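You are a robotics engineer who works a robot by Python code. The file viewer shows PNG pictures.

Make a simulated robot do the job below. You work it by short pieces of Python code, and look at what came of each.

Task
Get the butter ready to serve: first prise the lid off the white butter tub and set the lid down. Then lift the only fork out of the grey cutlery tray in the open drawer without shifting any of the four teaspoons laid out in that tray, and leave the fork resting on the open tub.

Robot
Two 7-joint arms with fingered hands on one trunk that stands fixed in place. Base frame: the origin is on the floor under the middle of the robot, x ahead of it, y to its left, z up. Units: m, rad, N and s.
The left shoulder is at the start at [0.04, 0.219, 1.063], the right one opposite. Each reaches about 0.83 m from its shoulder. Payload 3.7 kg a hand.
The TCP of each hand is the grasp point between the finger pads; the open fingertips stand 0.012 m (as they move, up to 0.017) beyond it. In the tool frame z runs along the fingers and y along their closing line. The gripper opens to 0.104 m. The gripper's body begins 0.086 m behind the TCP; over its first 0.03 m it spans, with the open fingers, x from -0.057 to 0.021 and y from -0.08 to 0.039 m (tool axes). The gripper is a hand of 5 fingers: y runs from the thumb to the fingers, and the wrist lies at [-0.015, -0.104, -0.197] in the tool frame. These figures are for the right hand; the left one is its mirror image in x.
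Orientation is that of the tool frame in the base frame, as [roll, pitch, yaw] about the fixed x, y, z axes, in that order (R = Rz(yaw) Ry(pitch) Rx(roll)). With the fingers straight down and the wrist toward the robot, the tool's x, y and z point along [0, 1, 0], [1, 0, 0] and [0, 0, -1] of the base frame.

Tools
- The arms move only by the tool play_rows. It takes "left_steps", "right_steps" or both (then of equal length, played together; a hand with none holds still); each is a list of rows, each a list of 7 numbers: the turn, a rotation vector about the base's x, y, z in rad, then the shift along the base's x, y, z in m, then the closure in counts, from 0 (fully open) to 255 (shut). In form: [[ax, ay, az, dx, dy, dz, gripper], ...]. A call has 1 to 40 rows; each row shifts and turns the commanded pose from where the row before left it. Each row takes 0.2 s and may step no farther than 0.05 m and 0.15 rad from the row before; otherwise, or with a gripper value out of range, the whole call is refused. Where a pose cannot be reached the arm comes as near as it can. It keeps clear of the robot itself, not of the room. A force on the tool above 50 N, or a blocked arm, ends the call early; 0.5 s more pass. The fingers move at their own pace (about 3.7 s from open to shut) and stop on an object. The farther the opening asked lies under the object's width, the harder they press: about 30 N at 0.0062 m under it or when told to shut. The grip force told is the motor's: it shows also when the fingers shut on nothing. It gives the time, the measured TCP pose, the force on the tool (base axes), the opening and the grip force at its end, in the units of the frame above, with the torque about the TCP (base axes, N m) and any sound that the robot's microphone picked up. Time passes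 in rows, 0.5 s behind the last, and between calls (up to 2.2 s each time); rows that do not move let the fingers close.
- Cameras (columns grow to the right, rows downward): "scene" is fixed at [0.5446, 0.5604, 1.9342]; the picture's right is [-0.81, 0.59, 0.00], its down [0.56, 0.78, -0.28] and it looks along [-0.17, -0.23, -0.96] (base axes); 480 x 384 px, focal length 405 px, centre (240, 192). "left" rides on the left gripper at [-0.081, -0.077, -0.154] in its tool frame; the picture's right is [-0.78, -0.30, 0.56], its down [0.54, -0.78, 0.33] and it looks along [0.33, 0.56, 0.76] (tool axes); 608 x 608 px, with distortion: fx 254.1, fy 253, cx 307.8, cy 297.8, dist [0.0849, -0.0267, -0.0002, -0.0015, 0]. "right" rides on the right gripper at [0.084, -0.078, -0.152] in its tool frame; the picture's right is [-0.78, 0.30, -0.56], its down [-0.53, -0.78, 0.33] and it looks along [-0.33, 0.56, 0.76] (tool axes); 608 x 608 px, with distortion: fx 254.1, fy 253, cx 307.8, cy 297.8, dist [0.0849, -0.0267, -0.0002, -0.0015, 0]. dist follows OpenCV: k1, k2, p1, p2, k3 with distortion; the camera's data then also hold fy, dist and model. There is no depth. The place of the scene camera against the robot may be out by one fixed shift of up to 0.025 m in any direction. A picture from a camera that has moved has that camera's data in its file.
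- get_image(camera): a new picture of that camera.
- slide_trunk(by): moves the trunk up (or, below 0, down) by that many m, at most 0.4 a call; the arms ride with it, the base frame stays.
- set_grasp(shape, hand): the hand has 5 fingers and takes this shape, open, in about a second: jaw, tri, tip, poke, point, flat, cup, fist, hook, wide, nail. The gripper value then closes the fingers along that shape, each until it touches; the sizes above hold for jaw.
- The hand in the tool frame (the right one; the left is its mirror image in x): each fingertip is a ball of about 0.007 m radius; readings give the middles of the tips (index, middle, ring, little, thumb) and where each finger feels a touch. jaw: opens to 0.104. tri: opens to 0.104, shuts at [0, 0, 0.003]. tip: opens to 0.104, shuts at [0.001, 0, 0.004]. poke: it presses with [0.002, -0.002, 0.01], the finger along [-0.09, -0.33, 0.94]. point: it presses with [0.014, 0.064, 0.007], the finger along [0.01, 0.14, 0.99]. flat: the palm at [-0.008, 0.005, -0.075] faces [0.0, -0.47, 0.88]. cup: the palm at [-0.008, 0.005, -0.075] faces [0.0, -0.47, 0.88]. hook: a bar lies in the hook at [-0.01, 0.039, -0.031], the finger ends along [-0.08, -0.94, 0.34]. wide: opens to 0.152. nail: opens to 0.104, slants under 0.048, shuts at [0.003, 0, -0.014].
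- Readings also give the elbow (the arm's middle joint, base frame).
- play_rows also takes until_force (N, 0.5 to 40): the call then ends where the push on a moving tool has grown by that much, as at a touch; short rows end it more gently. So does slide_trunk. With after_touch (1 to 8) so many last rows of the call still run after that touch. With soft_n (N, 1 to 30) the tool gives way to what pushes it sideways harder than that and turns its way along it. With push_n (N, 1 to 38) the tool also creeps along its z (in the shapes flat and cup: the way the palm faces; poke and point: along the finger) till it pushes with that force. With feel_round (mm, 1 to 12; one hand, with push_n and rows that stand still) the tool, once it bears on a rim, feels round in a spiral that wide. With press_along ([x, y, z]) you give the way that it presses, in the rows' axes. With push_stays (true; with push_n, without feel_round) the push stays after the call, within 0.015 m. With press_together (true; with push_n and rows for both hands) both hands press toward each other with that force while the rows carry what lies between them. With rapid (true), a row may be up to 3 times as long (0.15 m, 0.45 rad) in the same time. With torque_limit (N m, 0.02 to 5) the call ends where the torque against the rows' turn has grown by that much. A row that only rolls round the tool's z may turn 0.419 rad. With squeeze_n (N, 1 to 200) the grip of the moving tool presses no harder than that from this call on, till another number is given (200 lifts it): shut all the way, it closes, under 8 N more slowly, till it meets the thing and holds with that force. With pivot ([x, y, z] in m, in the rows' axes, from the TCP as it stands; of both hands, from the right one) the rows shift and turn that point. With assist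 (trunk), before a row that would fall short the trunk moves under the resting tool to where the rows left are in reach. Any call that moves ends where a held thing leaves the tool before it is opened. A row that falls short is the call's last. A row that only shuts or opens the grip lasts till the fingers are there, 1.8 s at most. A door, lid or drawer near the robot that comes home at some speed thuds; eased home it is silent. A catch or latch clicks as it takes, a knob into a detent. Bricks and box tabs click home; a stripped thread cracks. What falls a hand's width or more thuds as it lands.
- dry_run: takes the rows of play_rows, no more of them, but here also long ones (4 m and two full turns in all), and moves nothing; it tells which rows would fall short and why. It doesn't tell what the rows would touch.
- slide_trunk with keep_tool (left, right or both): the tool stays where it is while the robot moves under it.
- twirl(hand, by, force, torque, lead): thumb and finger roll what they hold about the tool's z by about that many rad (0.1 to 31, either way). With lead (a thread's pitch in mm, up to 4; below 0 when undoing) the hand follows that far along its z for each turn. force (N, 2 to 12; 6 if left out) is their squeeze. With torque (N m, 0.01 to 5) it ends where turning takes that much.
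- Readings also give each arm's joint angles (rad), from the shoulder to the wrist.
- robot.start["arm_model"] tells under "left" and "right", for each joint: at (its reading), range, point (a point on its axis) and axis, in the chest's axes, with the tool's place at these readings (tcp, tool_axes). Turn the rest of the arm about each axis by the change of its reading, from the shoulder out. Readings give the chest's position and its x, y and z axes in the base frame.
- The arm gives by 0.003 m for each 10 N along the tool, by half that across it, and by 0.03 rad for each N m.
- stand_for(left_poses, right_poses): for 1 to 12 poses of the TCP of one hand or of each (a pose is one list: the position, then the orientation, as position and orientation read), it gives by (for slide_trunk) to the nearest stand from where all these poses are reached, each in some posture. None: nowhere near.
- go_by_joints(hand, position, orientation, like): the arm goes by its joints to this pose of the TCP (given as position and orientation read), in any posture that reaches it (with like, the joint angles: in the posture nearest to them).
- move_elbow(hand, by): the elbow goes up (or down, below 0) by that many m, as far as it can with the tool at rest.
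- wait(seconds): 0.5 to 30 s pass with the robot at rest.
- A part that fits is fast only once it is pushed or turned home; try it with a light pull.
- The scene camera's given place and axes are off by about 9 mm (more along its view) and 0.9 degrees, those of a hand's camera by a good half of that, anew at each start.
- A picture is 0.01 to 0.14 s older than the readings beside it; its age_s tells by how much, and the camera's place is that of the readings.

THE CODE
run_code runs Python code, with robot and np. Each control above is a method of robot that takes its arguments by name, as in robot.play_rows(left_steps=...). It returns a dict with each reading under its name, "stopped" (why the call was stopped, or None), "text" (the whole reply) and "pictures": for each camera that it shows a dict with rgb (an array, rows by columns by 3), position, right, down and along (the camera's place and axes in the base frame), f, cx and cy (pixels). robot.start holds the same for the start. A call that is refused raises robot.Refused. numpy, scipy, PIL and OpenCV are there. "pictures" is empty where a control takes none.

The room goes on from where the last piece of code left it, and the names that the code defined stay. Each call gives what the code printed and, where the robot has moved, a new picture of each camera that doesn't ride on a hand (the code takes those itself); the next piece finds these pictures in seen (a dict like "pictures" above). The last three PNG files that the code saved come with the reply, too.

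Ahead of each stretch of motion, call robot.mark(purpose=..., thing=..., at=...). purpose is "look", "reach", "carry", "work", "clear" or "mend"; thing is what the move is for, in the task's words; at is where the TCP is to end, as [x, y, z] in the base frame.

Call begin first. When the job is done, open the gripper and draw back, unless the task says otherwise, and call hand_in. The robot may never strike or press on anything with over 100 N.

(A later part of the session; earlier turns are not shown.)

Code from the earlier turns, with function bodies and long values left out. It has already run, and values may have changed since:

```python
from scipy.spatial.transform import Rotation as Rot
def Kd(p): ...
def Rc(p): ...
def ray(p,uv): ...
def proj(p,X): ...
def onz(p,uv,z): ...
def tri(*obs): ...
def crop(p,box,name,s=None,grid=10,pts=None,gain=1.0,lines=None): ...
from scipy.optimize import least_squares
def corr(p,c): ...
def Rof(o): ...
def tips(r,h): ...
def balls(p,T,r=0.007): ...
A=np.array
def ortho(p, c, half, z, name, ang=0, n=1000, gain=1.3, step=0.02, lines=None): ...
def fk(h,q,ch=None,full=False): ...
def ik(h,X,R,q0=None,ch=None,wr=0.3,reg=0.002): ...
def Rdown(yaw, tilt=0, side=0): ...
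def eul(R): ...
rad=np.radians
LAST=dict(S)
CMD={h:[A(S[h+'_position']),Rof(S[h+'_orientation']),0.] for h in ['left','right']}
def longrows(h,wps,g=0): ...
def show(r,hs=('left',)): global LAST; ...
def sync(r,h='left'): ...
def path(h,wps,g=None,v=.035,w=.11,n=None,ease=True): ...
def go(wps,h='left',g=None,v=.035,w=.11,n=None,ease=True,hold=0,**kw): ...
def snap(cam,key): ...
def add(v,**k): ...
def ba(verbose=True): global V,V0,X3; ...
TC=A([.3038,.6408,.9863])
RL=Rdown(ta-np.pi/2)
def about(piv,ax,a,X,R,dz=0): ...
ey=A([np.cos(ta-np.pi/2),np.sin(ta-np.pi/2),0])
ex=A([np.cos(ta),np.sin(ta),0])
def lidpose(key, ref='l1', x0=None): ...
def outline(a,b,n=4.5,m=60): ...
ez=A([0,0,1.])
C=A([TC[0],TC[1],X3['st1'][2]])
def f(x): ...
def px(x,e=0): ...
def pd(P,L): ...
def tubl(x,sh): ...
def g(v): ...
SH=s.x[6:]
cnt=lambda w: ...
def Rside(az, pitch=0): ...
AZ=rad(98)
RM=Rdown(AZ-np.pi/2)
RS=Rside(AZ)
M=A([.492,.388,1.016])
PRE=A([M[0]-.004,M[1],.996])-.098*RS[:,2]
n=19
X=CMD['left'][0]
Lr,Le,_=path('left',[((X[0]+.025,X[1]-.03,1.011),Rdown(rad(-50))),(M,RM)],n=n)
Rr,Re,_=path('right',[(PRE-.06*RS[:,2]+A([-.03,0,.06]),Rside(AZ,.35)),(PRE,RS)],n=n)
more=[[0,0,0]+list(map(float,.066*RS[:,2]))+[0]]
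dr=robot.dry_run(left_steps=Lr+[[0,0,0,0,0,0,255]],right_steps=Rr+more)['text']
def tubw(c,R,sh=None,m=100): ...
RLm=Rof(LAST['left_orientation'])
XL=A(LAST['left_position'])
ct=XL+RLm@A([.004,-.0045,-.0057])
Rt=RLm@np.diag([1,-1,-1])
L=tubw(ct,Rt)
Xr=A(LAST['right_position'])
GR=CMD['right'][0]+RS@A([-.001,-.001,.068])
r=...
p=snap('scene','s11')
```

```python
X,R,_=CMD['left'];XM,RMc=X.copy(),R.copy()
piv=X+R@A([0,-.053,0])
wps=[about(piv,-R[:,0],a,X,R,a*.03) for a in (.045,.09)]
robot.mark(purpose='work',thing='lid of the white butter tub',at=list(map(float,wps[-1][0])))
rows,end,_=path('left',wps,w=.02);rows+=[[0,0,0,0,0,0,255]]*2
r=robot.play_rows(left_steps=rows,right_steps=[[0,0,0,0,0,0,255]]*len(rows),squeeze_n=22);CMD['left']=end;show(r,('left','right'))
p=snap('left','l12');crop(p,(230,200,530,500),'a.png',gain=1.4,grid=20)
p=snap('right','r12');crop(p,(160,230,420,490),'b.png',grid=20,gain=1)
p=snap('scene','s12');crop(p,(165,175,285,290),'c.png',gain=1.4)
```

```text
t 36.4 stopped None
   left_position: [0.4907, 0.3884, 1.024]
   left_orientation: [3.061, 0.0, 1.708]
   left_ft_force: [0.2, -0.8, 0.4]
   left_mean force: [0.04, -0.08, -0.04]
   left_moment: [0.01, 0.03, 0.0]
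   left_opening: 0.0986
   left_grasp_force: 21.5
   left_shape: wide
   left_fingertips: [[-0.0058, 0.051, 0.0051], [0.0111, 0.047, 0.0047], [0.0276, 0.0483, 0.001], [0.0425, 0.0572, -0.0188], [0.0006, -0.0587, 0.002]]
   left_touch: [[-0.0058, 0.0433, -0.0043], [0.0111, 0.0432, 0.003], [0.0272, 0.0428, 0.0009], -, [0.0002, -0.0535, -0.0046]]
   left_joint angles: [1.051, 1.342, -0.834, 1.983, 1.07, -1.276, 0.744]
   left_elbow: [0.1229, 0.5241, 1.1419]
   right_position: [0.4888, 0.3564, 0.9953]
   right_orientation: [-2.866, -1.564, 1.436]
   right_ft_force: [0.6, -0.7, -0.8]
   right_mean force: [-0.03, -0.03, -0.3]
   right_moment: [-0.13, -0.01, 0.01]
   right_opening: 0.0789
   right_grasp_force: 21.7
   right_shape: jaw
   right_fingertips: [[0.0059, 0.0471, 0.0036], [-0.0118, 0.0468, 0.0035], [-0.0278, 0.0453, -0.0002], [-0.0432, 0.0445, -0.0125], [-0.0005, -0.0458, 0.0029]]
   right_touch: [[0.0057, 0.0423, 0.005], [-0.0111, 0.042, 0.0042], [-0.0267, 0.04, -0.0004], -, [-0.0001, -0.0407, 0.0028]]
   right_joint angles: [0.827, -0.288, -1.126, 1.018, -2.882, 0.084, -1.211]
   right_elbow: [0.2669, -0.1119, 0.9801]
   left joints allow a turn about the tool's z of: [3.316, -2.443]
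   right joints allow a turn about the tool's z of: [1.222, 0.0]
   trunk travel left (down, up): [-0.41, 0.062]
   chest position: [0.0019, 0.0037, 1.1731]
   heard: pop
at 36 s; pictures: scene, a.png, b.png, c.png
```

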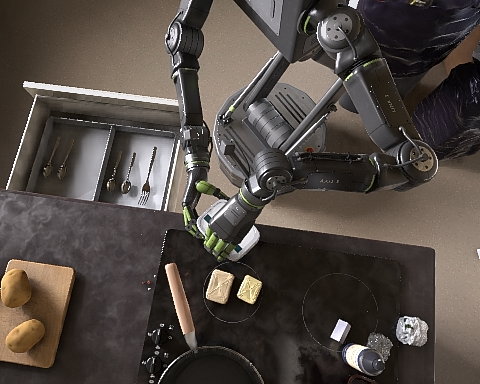

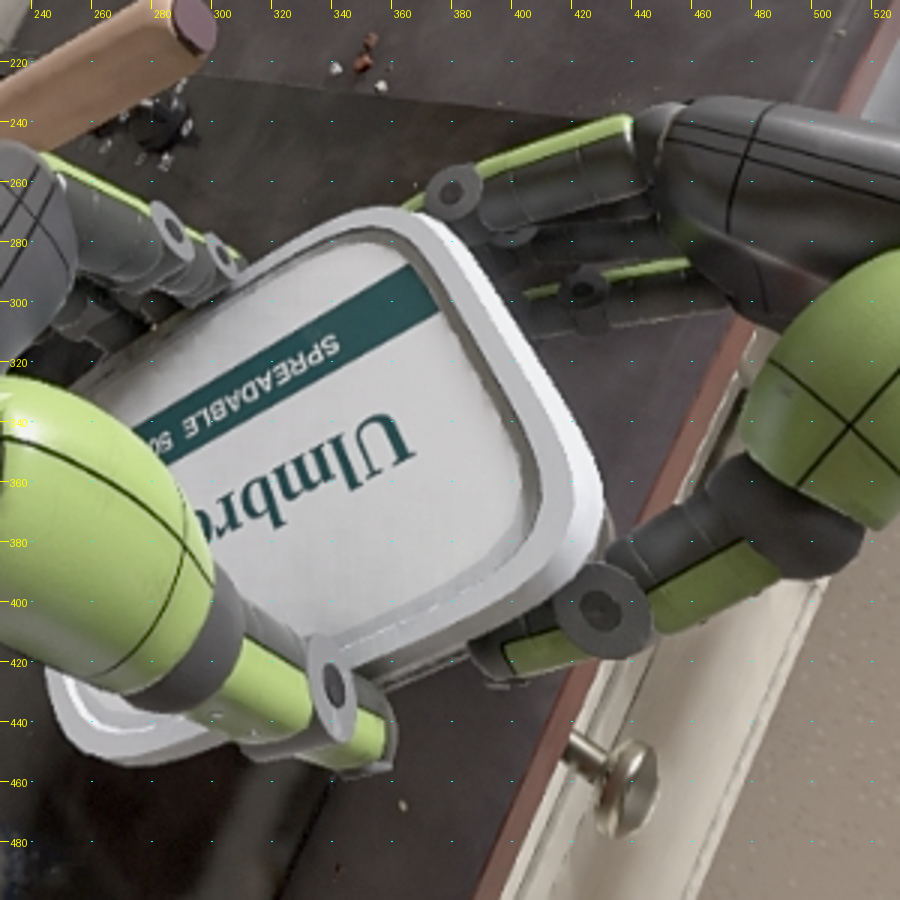

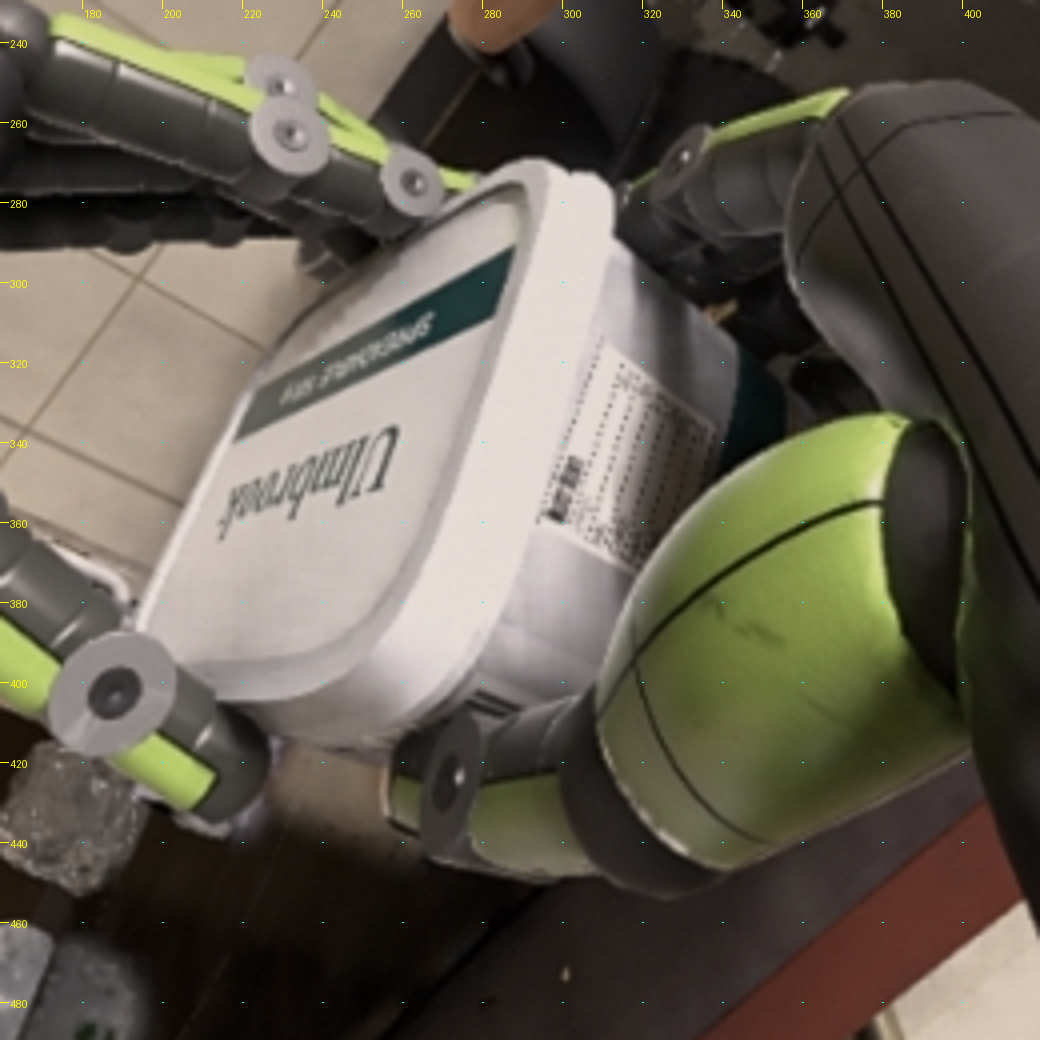

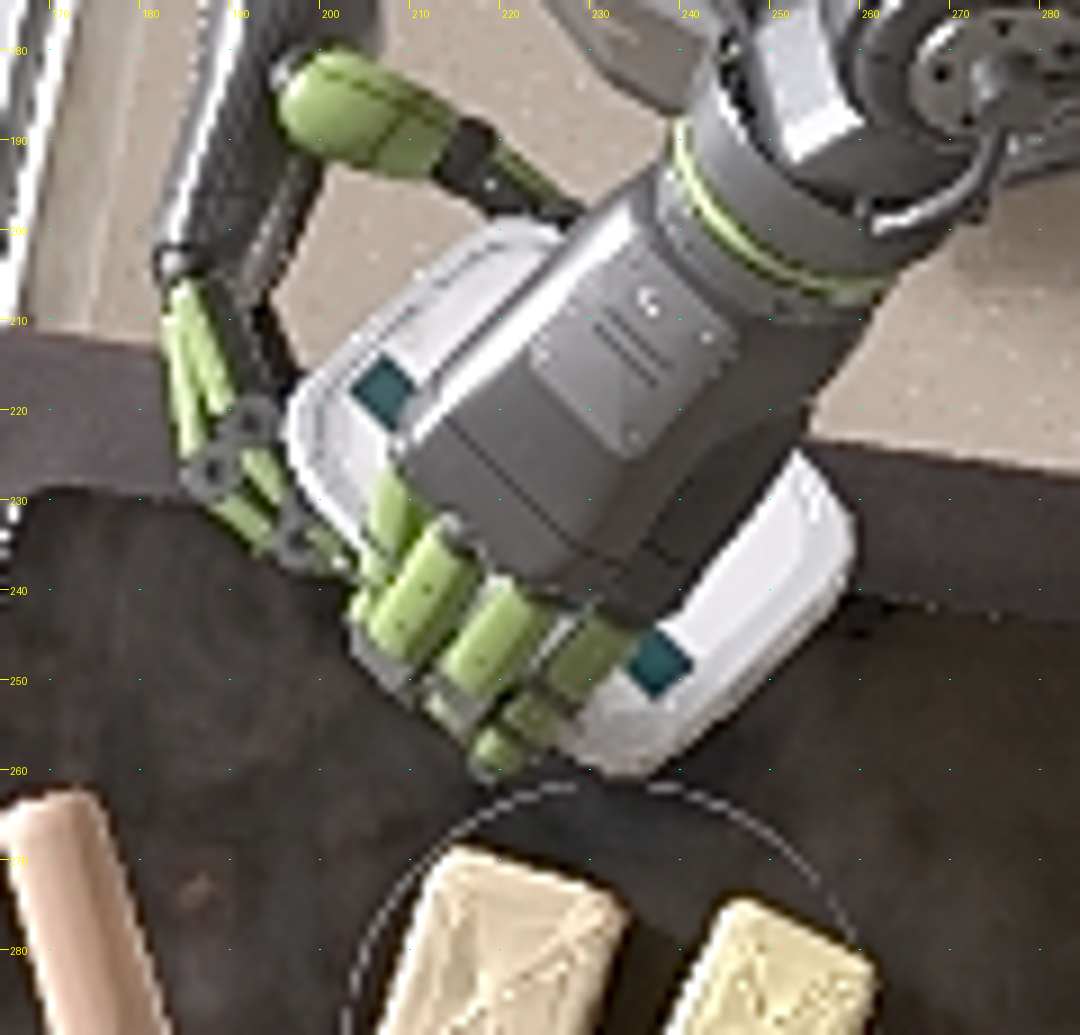

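```python
LP=A([.408,.558,.934]);YP=rad(-45);RP=Rdown(YP)
cl=LP+RP@A([.004,-.0045,0]);cl[2]=.93
L=tubw(cl,RP@np.diag([1,-1,-1]))[1:2]+tubw(C,RL@np.diag([1,-1,-1]))[1:2]
tp=LP+A([[-0.006,0.0635,0],[0.0102,0.0647,0],[0.0283,0.0652,0],[0.0424,0.062,0],[0,-0.0655,0]])@RP.T
L+=[[q+.01*A([np.cos(t),np.sin(t),0]) for t in np.linspace(0,6.3,12)] for q in tp]
ortho(V['s12'],(.4,.55),.25,.925,'a.png',rad(45),step=.05,gain=1.6,lines=L)
X,R,_=CMD['left']
wps=[(X+A([-.002,.004,.028]),Rdown(rad(8),.07)),((.43,.505,1.04),Rdown(rad(-30),.02)),((LP[0],LP[1],.975),RP),((LP[0],LP[1],.944),RP)]
rows,end,(Xi,Ri)=path('left',wps,v=.028);print(Xi)
print(robot.dry_run(left_steps=rows)['text'])
```

```text
[[0.4918 0.388  1.0235]
 [0.4914 0.3888 1.0344]
 [0.4899 0.3917 1.0513]
 [0.4854 0.4002 1.0512]
 [0.4774 0.4147 1.0504]
 [0.4671 0.4334 1.0491]
 [0.4558 0.4543 1.0472]
 [0.4445 0.4757 1.0448]
 [0.4344 0.4957 1.0418]
 [0.4262 0.5137 1.0365]
 [0.4174 0.5346 1.0197]
 [0.4103 0.5521 0.9957]
 [0.408  0.558  0.9713]
 [0.408  0.558  0.9531]
 [0.408  0.558  0.944 ]]
every row is in reach
left fingertips at the last pose, as now bent (base frame): [[0.438, 0.517, 0.939], [0.448, 0.532, 0.939], [0.46, 0.542, 0.943], [0.477, 0.547, 0.963], [0.366, 0.6, 0.943]]
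at 36 s; pictures: scene, a.png
```

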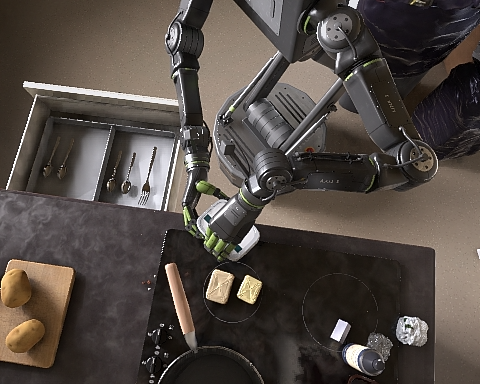

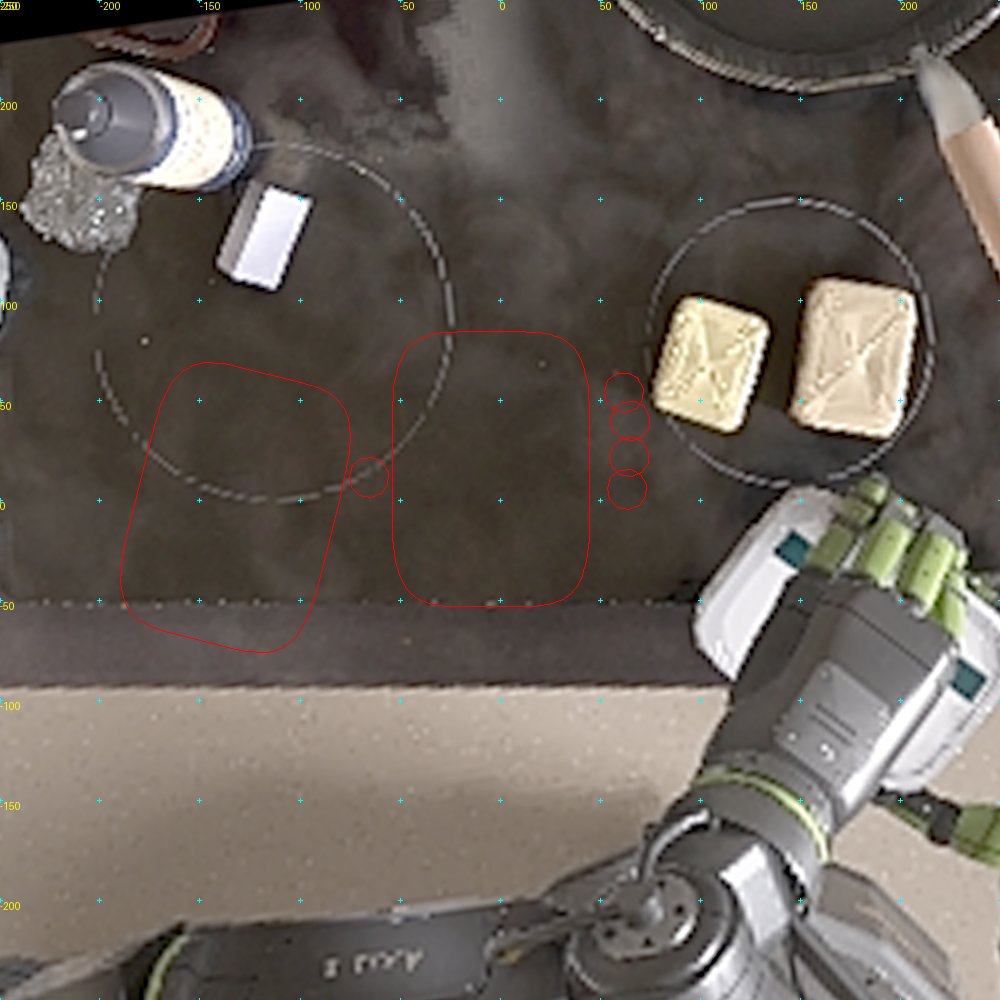

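```python
LP=A([.406,.564,.934]);YP=rad(-42);RP=Rdown(YP)
X,R,_=CMD['left']
robot.mark(purpose='carry',thing='lid of the white butter tub',at=list(map(float,LP)))
wps=[(X+A([-.002,.004,.028]),Rdown(rad(8),.07)),((.425,.515,1.04),Rdown(rad(-28),.02)),((LP[0],LP[1],.975),RP),((LP[0],LP[1],.942),RP)]
r=go(wps,v=.026)
if not r['stopped']:
    r=go([((LP[0],LP[1],.931),RP)],v=.002,ease=False,until_force=2.5)
    print(r['right_ft_force'],r['right_moment'],r['right_touch'])
p=snap('left','l13');crop(p,(200,120,560,500),'a.png',gain=1.4,grid=20)
p=snap('right','r13');crop(p,(120,230,420,530),'b.png',grid=20,gain=1)
p=snap('scene','s13');crop(p,(175,185,335,325),'c.png',gain=1.2)
```

```text
t 39.6 stopped None
   left_position: [0.4054, 0.5653, 0.9429]
   left_orientation: [-3.133, 0.002, 0.839]
   left_ft_force: [-1.1, 0.0, -0.3]
   left_moment: [0.01, 0.03, 0.02]
   left_opening: 0.0987
   left_grasp_force: 22.4
   left_shape: wide
   left_fingertips: [[-0.0053, 0.0504, 0.005], [0.0111, 0.047, 0.0047], [0.0278, 0.0482, 0.0004], [0.0425, 0.0572, -0.0188], [-0.0001, -0.0595, 0.0022]]
   left_touch: [[-0.0056, 0.0433, -0.0045], [0.0114, 0.0428, 0.0023], [0.0277, 0.0435, -0.0002], -, [-0.0001, -0.0526, -0.0056]]
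   left_joint angles: [0.836, 1.553, -0.92, 1.264, 2.166, -1.189, -1.168]
   left_elbow: [0.0656, 0.5408, 1.1694]
   left joints allow a turn about the tool's z of: [1.047, -4.014]
   trunk travel left (down, up): [-0.41, 0.062]
   chest position: [0.0023, 0.0042, 1.1721]
t 41.1 stopped None
   left_position: [0.4056, 0.564, 0.9317]
   left_orientation: [-3.133, 0.004, 0.839]
   left_ft_force: [0.3, -0.6, 0.0]
   left_moment: [0.0, 0.0, 0.01]
   left_opening: 0.0987
   left_grasp_force: 21.9
   left_shape: wide
   left_fingertips: [[-0.0053, 0.0504, 0.005], [0.0111, 0.047, 0.0047], [0.0278, 0.0482, 0.0004], [0.0425, 0.0572, -0.0188], [0.0012, -0.0595, 0.0021]]
   left_touch: [[-0.0058, 0.0428, -0.0046], [0.0109, 0.0428, 0.002], [0.0278, 0.0428, -0.0001], -, [0.0011, -0.0532, -0.0052]]
   left_joint angles: [0.815, 1.552, -0.934, 1.265, 2.182, -1.159, -1.183]
   left_elbow: [0.0626, 0.5364, 1.1677]
   left joints allow a turn about the tool's z of: [1.047, -4.014]
   trunk travel left (down, up): [-0.41, 0.062]
   chest position: [0.0022, 0.0041, 1.1721]
[0.2, 0.3, 0.6] [-0.14, -0.02, 0.02] [[0.0066, 0.0429, 0.0055], [-0.0107, 0.0418, 0.0038], [-0.0283, 0.0398, 0.0006], None, [-0.0001, -0.0404, 0.0045]]
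at 41 s; pictures: scene, a.png, b.png, c.png
```

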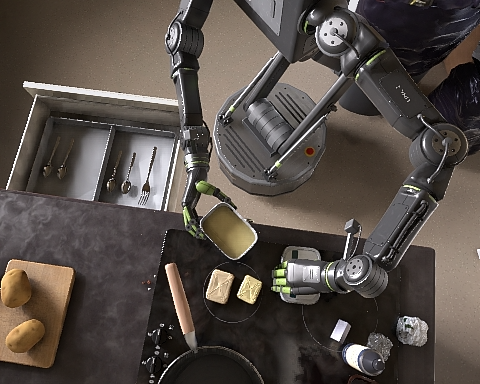

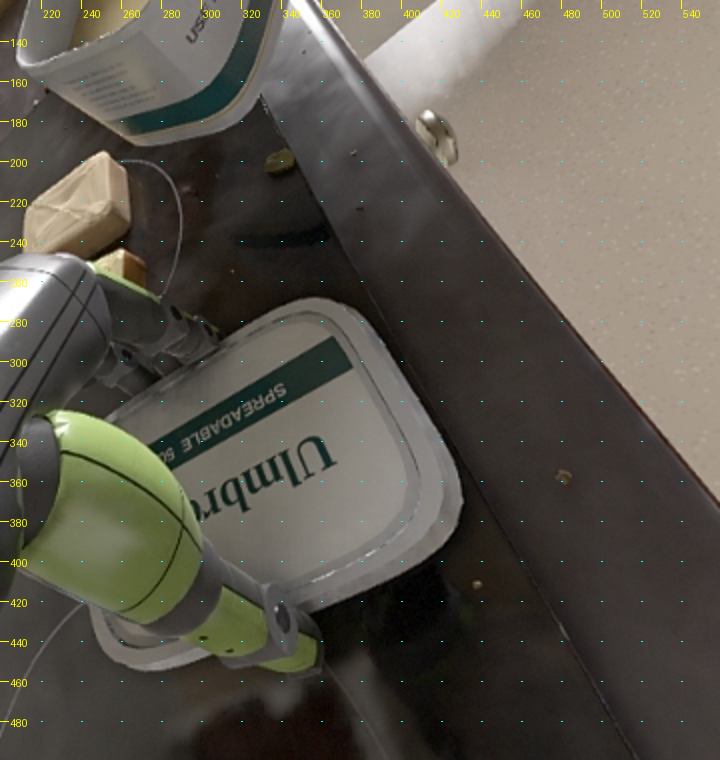

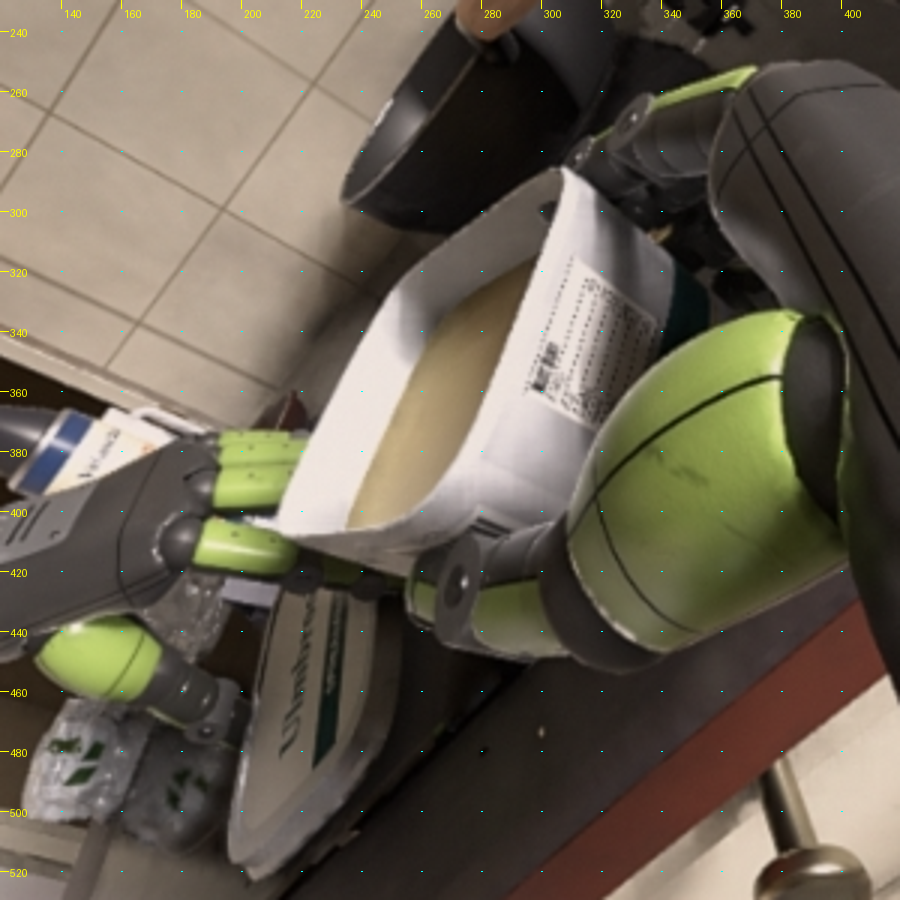

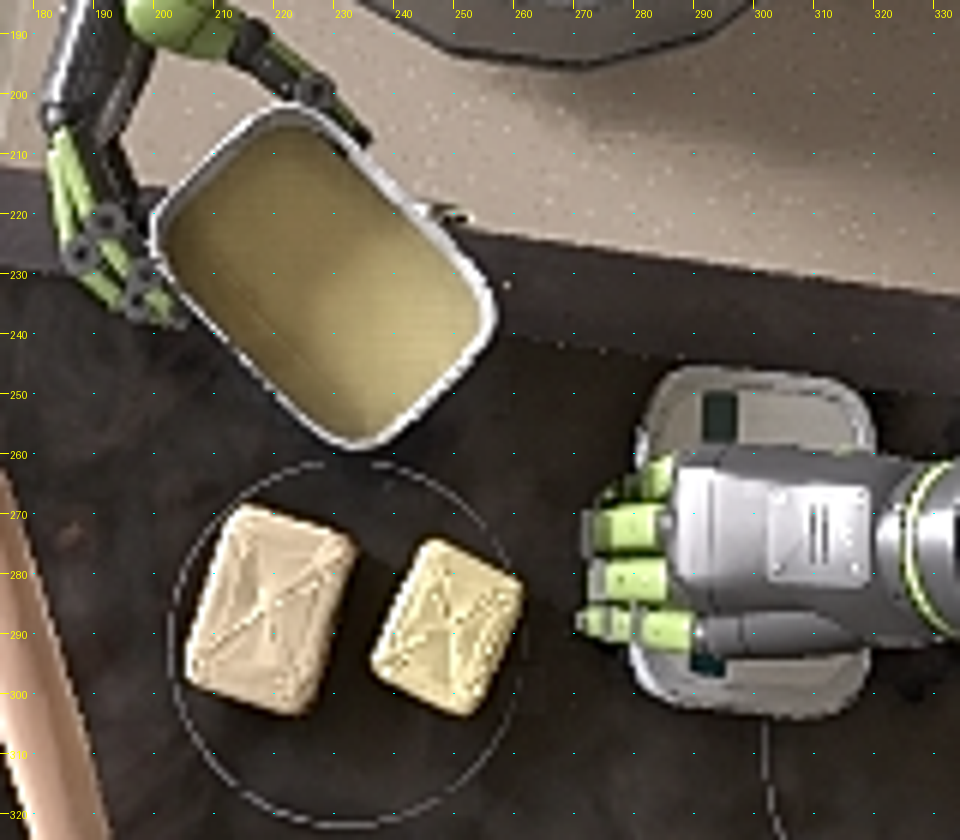

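```python
E2={'s13':[(222,201.5),(212,206.5),(203,215),(199.3,224),(205,234),(217,248),(226,256),(234,259.3),(244,255),(253,246),(257,237),(252,226),(240,214),(230,205)],
'r13':[(307,285),(290,294),(270,309),(252,323),(236,353),(222,383),(212.5,405),(225,408),(245,405.5),(262,395),(276,372),(292,334),(303,303)]}
def rim(v): return np.c_[outline(v[6],v[7],4.6,200),np.zeros(200)]@(Rot.from_rotvec(v[3:6]).as_matrix()@Rt).T+v[:3]
s=least_squares(lambda v:np.concatenate([pd(P,proj(V[k],rim(v))) for k,P in E2.items()]),np.r_[ct,0,0,0,.063,.045],x_scale=[.001]*3+[.01]*3+[.001]*2)
print(s.x,s.fun.std(),ct);RIM=s.x
robot.mark(purpose='clear',thing='lid of the white butter tub',at=[float(LP[0]),float(LP[1]),.93])
g1=float(cnt(.112))
r=robot.play_rows(left_steps=[[0,0,0,0,0,-.001,g1],[0,0,0,0,0,0,g1],[0,0,0,0,0,0,g1]]);CMD['left'][0]=CMD['left'][0]-.001*ez;CMD['left'][2]=g1;show(r)
if 'left_touch' not in r or all(t is None for t in r['left_touch']):
    H=A([RIM[0],RIM[1],RIM[2]+.024])+.002*RS[:,2]
    robot.mark(purpose='reach',thing='white butter tub',at=list(map(float,H-.031*ez)))
    wps=[((LP[0],LP[1],.975),RP),((.425,.515,1.045),Rdown(rad(-28))),(H,RM)]
    rows,_,_=path('left',wps,v=.032);dr=robot.dry_run(left_steps=rows)['text'];print(dr)
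    if dr.startswith('every'): r=go(wps,v=.032)
p=snap('left','l14');crop(p,(200,200,560,560),'a.png',gain=1.4,grid=20,lines=[proj(p,rim(RIM))])
p=snap('right','r14');crop(p,(120,230,420,530),'b.png',grid=20,gain=1,lines=[proj(p,rim(RIM))]+balls(p,tips(LAST,'left')))
p=snap('scene','s14');crop(p,(175,185,335,325),'c.png',gain=1.2)
```

```text
[ 0.4852  0.3934  1.0136 -0.0598 -0.0212 -0.0111  0.0648  0.0445] 0.5403020391378589 [0.4859 0.3898 1.0222]
t 42.2 stopped None
   left_position: [0.4054, 0.5634, 0.9304]
   left_orientation: [-3.133, 0.004, 0.839]
   left_ft_force: [-0.4, 0.9, 0.3]
   left_mean force: [0.06, -0.11, 0.53]
   left_moment: [0.05, -0.02, 0.05]
   left_opening: 0.1097
   left_grasp_force: 0.0
   left_shape: wide
   left_fingertips: [[-0.006, 0.0589, 0.0031], [0.0118, 0.0659, 0.0016], [0.0281, 0.0625, -0.0009], [0.0425, 0.0619, -0.022], [0.0004, -0.0655, -0.0011]]
   left_joint angles: [0.813, 1.55, -0.935, 1.26, 2.183, -1.157, -1.19]
   left_elbow: [0.0677, 0.5363, 1.1656]
   left joints allow a turn about the tool's z of: [1.047, -4.014]
   trunk travel left (down, up): [-0.41, 0.062]
   chest position: [0.0023, 0.0041, 1.1721]
every row is in reach
left fingertips at the last pose, as now bent (base frame): [[0.543, 0.397, 1.034], [0.547, 0.415, 1.035], [0.542, 0.431, 1.038], [0.538, 0.446, 1.059], [0.419, 0.386, 1.039]]
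t 45.0 stopped None
   left_position: [0.4841, 0.3945, 1.0374]
   left_orientation: [-3.138, 0.003, 1.706]
   left_ft_force: [0.3, -0.3, 0.7]
   left_moment: [0.0, -0.02, 0.03]
   left_opening: 0.108
   left_grasp_force: 0.0
   left_shape: wide
   left_fingertips: [[-0.0055, 0.0582, 0.0038], [0.0117, 0.0634, 0.001], [0.0275, 0.0644, -0.0013], [0.0425, 0.0619, -0.022], [0.0, -0.0628, -0.0004]]
   left_joint angles: [1.089, 1.311, -0.798, 1.916, 1.159, -1.389, 0.663]
   left_elbow: [0.1287, 0.5202, 1.1431]
   left joints allow a turn about the tool's z of: [2.793, -2.793]
   trunk travel left (down, up): [-0.41, 0.062]
   chest position: [0.0019, 0.0039, 1.175]
at 45 s; pictures: scene, a.png, b.png, c.png
```

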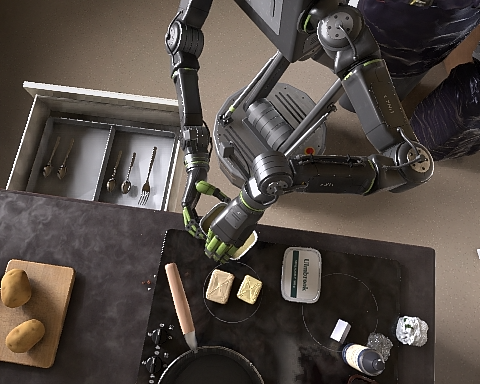

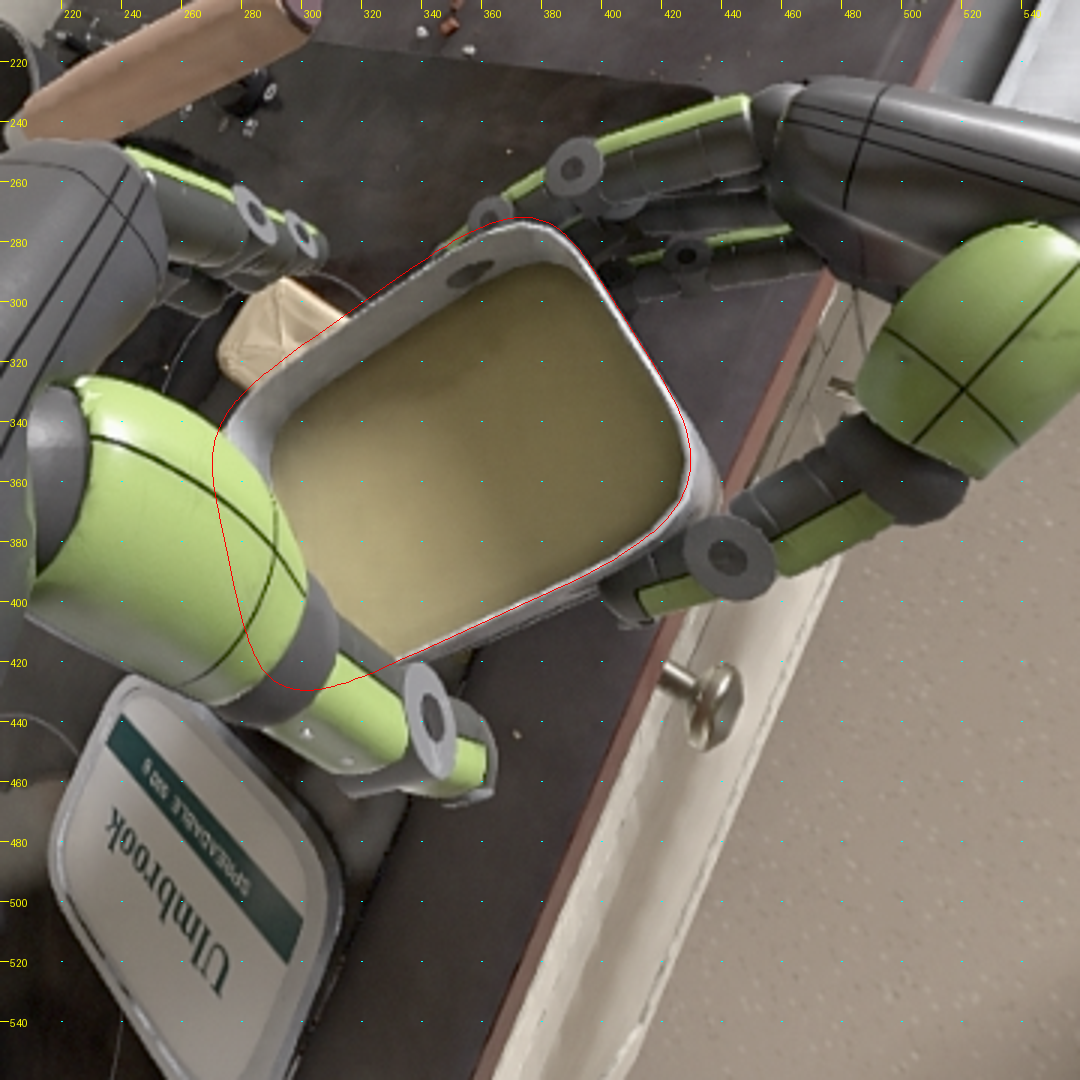

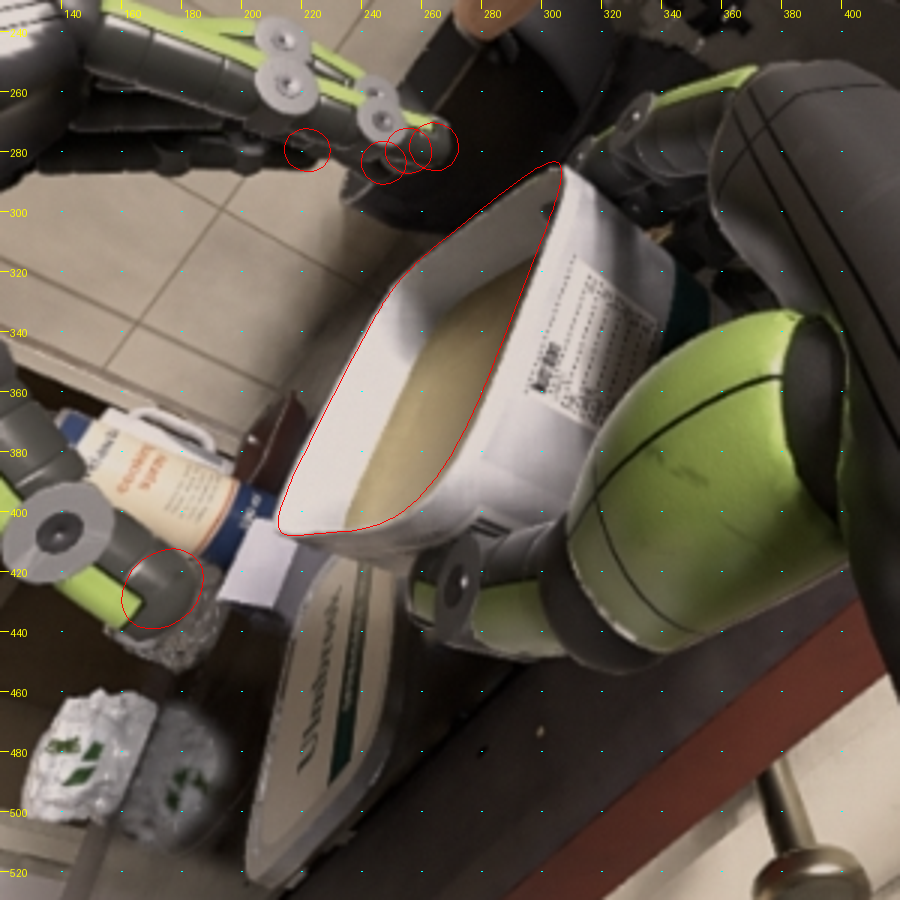

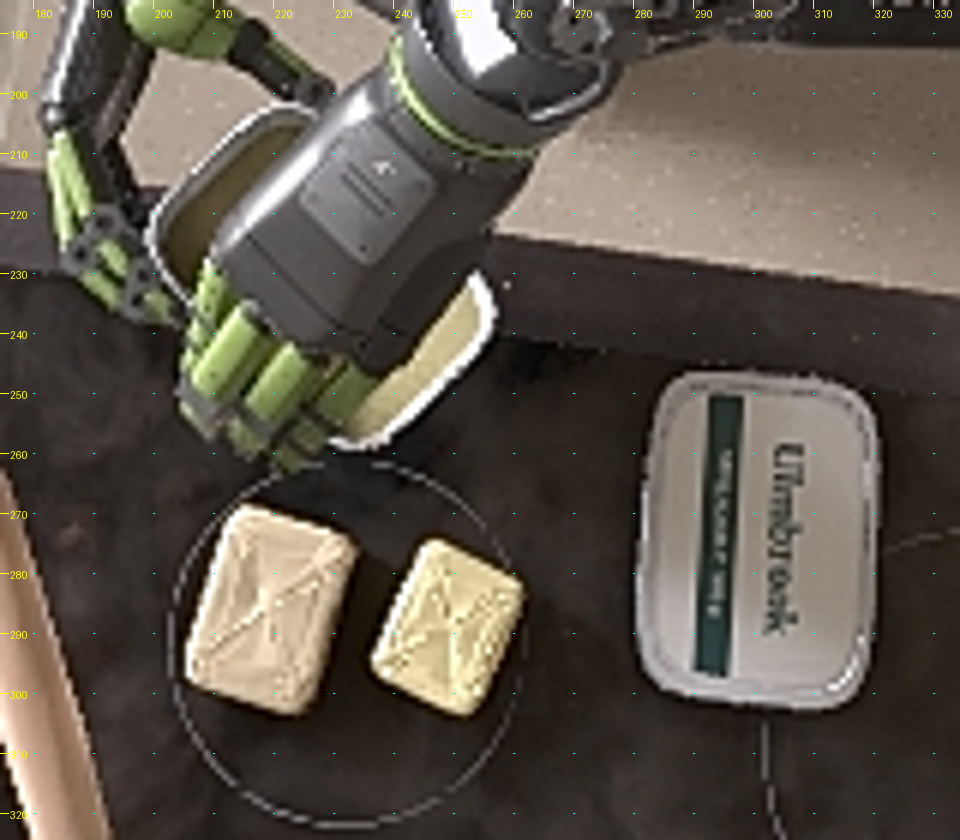

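```python
RT=Rot.from_rotvec([-.052,-.014,-.008]).as_matrix()@RM
G=RIM[:3]+RT@A([.001,0,.0058])
robot.mark(purpose='reach',thing='white butter tub',at=list(map(float,G)))
r=go([(G,RT)],v=.012)
if not r['stopped'] and 'left_touch' not in r:
    r=robot.play_rows(left_steps=[[0,0,0,0,0,0,255]]*2,squeeze_n=16);CMD['left'][2]=255;show(r,('left','right'))
p=snap('left','l15');crop(p,(200,200,560,560),'a.png',gain=1.4,grid=20,lines=[proj(p,rim(RIM))])
p=snap('right','r15');crop(p,(120,230,420,530),'b.png',grid=20,gain=1,lines=[proj(p,rim(RIM))]+balls(p,tips(LAST,'left')))
```

```text
t 46.5 stopped None
   left_position: [0.4854, 0.3923, 1.0082]
   left_orientation: [-3.14, 0.052, 1.705]
   left_ft_force: [-0.6, 0.2, -0.1]
   left_moment: [0.02, 0.01, -0.02]
   left_opening: 0.108
   left_grasp_force: 0.0
   left_shape: wide
   left_fingertips: [[-0.0055, 0.0582, 0.0038], [0.0117, 0.0634, 0.001], [0.0275, 0.0644, -0.0013], [0.0425, 0.0619, -0.022], [0.0, -0.0628, -0.0004]]
   left_joint angles: [1.002, 1.349, -0.813, 1.922, 1.166, -1.258, 0.689]
   left_elbow: [0.1172, 0.5241, 1.1428]
   left joints allow a turn about the tool's z of: [3.142, -2.793]
   trunk travel left (down, up): [-0.41, 0.062]
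   chest position: [0.0016, 0.004, 1.1749]
t 48.4 stopped None
   left_position: [0.4851, 0.392, 1.0083]
   left_orientation: [-3.141, 0.051, 1.704]
   left_ft_force: [-1.1, -0.6, 0.1]
   left_mean force: [-0.17, -0.05, 0.29]
   left_moment: [-0.05, 0.02, -0.05]
   left_opening: 0.0903
   left_grasp_force: 16.0
   left_shape: wide
   left_fingertips: [[-0.0054, 0.0531, 0.0046], [0.0115, 0.0505, 0.0036], [0.028, 0.0502, -0.0002], [0.0426, 0.058, -0.0199], [-0.0006, -0.0484, 0.0048]]
   left_touch: [[-0.0064, 0.046, -0.0035], [0.0108, 0.0451, 0.0041], [0.0273, 0.046, 0.0003], -, [-0.0008, -0.0432, -0.0005]]
   left_joint angles: [1.002, 1.351, -0.813, 1.923, 1.168, -1.257, 0.688]
   left_elbow: [0.119, 0.525, 1.14]
   right_position: [0.4902, 0.3564, 0.9953]
   right_orientation: [-2.632, -1.564, 1.2]
   right_ft_force: [2.9, 1.4, -0.8]
   right_mean force: [0.18, 0.04, 0.05]
   right_moment: [-0.1, -0.04, -0.02]
   right_opening: 0.0777
   right_grasp_force: 22.1
   right_shape: jaw
   right_fingertips: [[0.0048, 0.0468, 0.005], [-0.0122, 0.0456, 0.0036], [-0.0278, 0.0453, -0.0002], [-0.0432, 0.0445, -0.0125], [-0.0014, -0.0461, 0.0025]]
   right_touch: [[0.0054, 0.0436, 0.0052], [-0.0111, 0.0417, 0.0049], [-0.0289, 0.0398, 0.0006], -, [-0.001, -0.0407, 0.0032]]
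   right_joint angles: [0.827, -0.288, -1.127, 1.009, -2.88, 0.075, -1.211]
   right_elbow: [0.2655, -0.1092, 0.9799]
   left joints allow a turn about the tool's z of: [3.142, -2.793]
   trunk travel left (down, up): [-0.41, 0.062]
   chest position: [0.0016, 0.004, 1.1749]
at 48 s; pictures: scene, a.png, b.png
```

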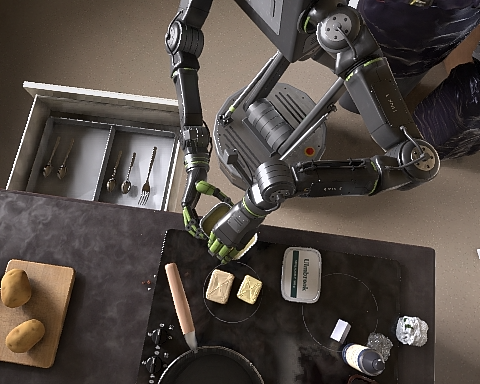

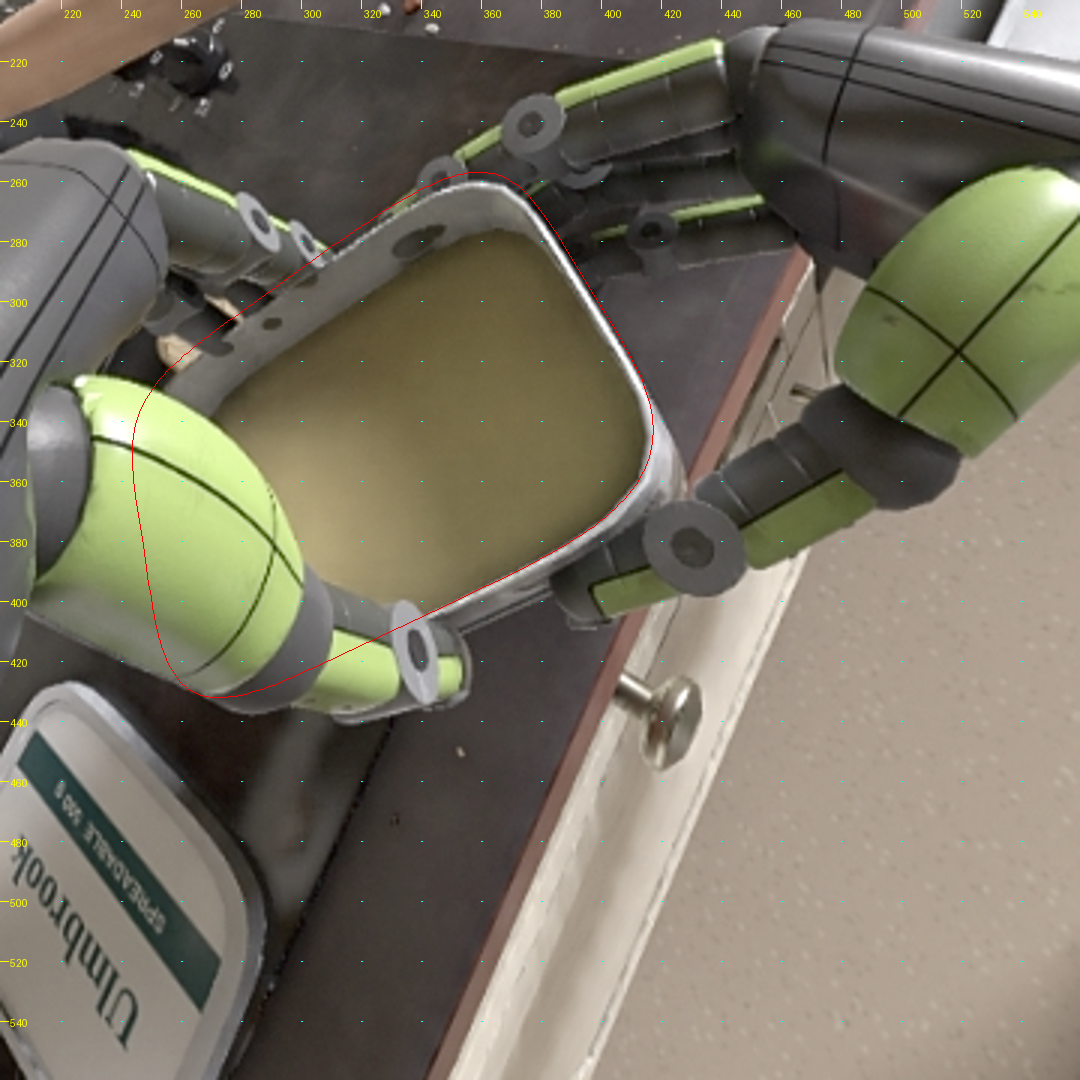

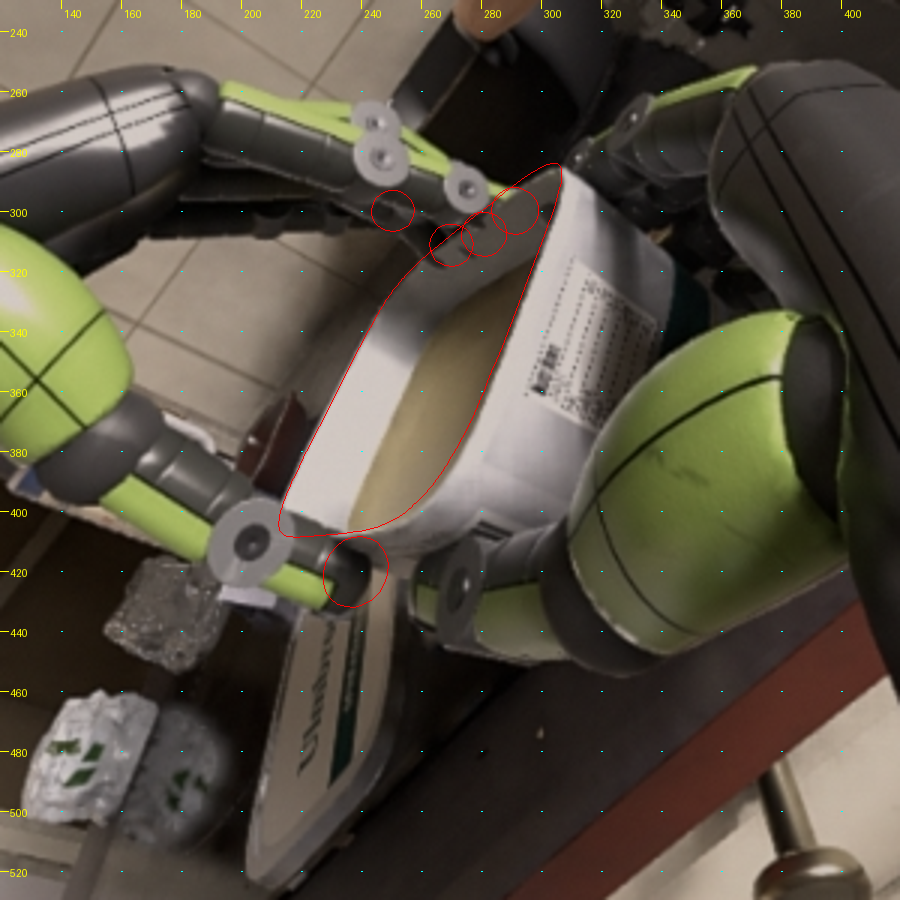

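```python
robot.mark(purpose='clear',thing='white butter tub',at=list(map(float,CMD['right'][0])))
r=robot.play_rows(right_steps=[[0,0,0,0,0,0,0]]*2);CMD['right'][2]=0;show(r,('left','right'))
p=snap('right','r16');crop(p,(120,230,420,530),'b.png',grid=20,gain=1,lines=[proj(p,rim(RIM))])
TB=TC-.005*ey+.002*ex;TB[2]=.984
Xr=CMD['right'][0];Xl=CMD['left'][0];n=22
Lr,Le,(Xi,_)=path('left',[(Xl+A([-.006,.03,.004]),Rdown(rad(4))),(TB+.03*ey+.024*ez,Rdown(rad(-55))),(TB,RL)],n=n)
print(Xi)
for park,Rp in [((.42,-.12,1.18),Rside(rad(98),.9)),((.44,-.14,1.12),Rside(rad(105),.6)),((.38,-.08,1.22),Rside(rad(98),1.3))]:
    Rr,Re,_=path('right',[(Xr-.08*RS[:,2]+.012*ez,Rside(rad(101),.08)),(park,Rp)],n=n)
    print(robot.dry_run(left_steps=Lr,right_steps=Rr)['text'].split('\n')[0])
    wps=[(TB,RL),(TB+.05*ez,RL),((.48,.3,1.02),Rdown(rad(-50))),((.545,.055,.93),Rdown(rad(-45))),((.545,.055,.77),Rdown(rad(-45)))]
    L2=longrows('left',wps,255)[1:]
    print(robot.dry_run(left_steps=Lr+L2,right_steps=Rr+[[0]*7]*len(L2))['text'].split('\n')[0])
```

```text
t 49.9 stopped None
   left_position: [0.4838, 0.3922, 1.0062]
   left_orientation: [-3.138, 0.053, 1.706]
   left_ft_force: [-0.4, -1.5, 0.3]
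   left_mean force: [-0.57, -0.02, -0.08]
   left_moment: [-0.01, -0.01, 0.01]
   left_opening: 0.0903
   left_grasp_force: 16.0
   left_shape: wide
   left_fingertips: [[-0.0054, 0.0531, 0.0046], [0.0119, 0.0511, 0.0037], [0.028, 0.0502, -0.0002], [0.0431, 0.0554, -0.0191], [-0.0006, -0.0484, 0.0048]]
   left_touch: [[-0.0059, 0.0453, -0.0022], [0.0115, 0.0444, 0.0045], [0.0272, 0.0447, 0.0003], -, [-0.001, -0.0425, -0.0008]]
   left_joint angles: [1.0, 1.349, -0.815, 1.923, 1.164, -1.257, 0.689]
   left_elbow: [0.1178, 0.5256, 1.143]
   right_position: [0.4891, 0.3562, 0.9962]
   right_orientation: [-2.498, -1.567, 1.067]
   right_ft_force: [-0.8, 0.1, 0.3]
   right_mean force: [0.43, 0.24, -1.2]
   right_moment: [0.0, -0.04, -0.02]
   right_opening: 0.0976
   right_grasp_force: 0.1
   right_shape: jaw
   right_fingertips: [[0.0061, 0.058, 0.0025], [-0.0111, 0.0589, 0.0042], [-0.0284, 0.06, 0.0001], [-0.043, 0.0572, -0.0189], [0.0003, -0.0587, 0.0015]]
   right_joint angles: [0.826, -0.29, -1.126, 1.011, -2.88, 0.073, -1.211]
   right_elbow: [0.2647, -0.1114, 0.9791]
   right joints allow a turn about the tool's z of: [1.222, 0.0]
   trunk travel left (down, up): [-0.41, 0.062]
   chest position: [0.0016, 0.004, 1.1749]
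[[0.4852 0.3941 1.0077]
 [0.4841 0.4008 1.0088]
 [0.4815 0.4148 1.011 ]
 [0.4767 0.4314 1.0117]
 [0.4706 0.4461 1.0117]
 [0.4634 0.46   1.0117]
 [0.4552 0.4731 1.0117]
 [0.4462 0.4855 1.0116]
 [0.4364 0.4974 1.0115]
 [0.4261 0.5088 1.0114]
 [0.4153 0.5198 1.0112]
 [0.4042 0.5305 1.0111]
 [0.3929 0.5411 1.0109]
 [0.3815 0.5517 1.0106]
 [0.3702 0.5622 1.0103]
 [0.3591 0.573  1.01  ]
 [0.3483 0.5839 1.0096]
 [0.338  0.5952 1.0091]
 [0.3282 0.607  1.0086]
 [0.3192 0.6193 1.0081]
 [0.311  0.6323 1.    ]
 [0.3055 0.6417 0.9889]
 [0.3029 0.6461 0.984 ]]
every row is in reach
every row is in reach
right hand would fall short: row 20, 21, 22 (row 20: joint 3, 5 at its end (1 is at the shoulder); short by 0.025 m and 0.035 rad; another posture of the arm reaches the last pose; with assist the robot looks for a place from which the rows are in reach)
right hand would fall short: row 20, 21, 22, 23, 24, 25, 26 (row 20: joint 3, 5 at its end (1 is at the shoulder); short by 0.025 m and 0.035 rad; another posture of the arm reaches the last pose; with assist the robot looks for a place from which the rows are in reach)
every row is in reach
every row is in reach
at 51 s; pictures: scene, b.png
```

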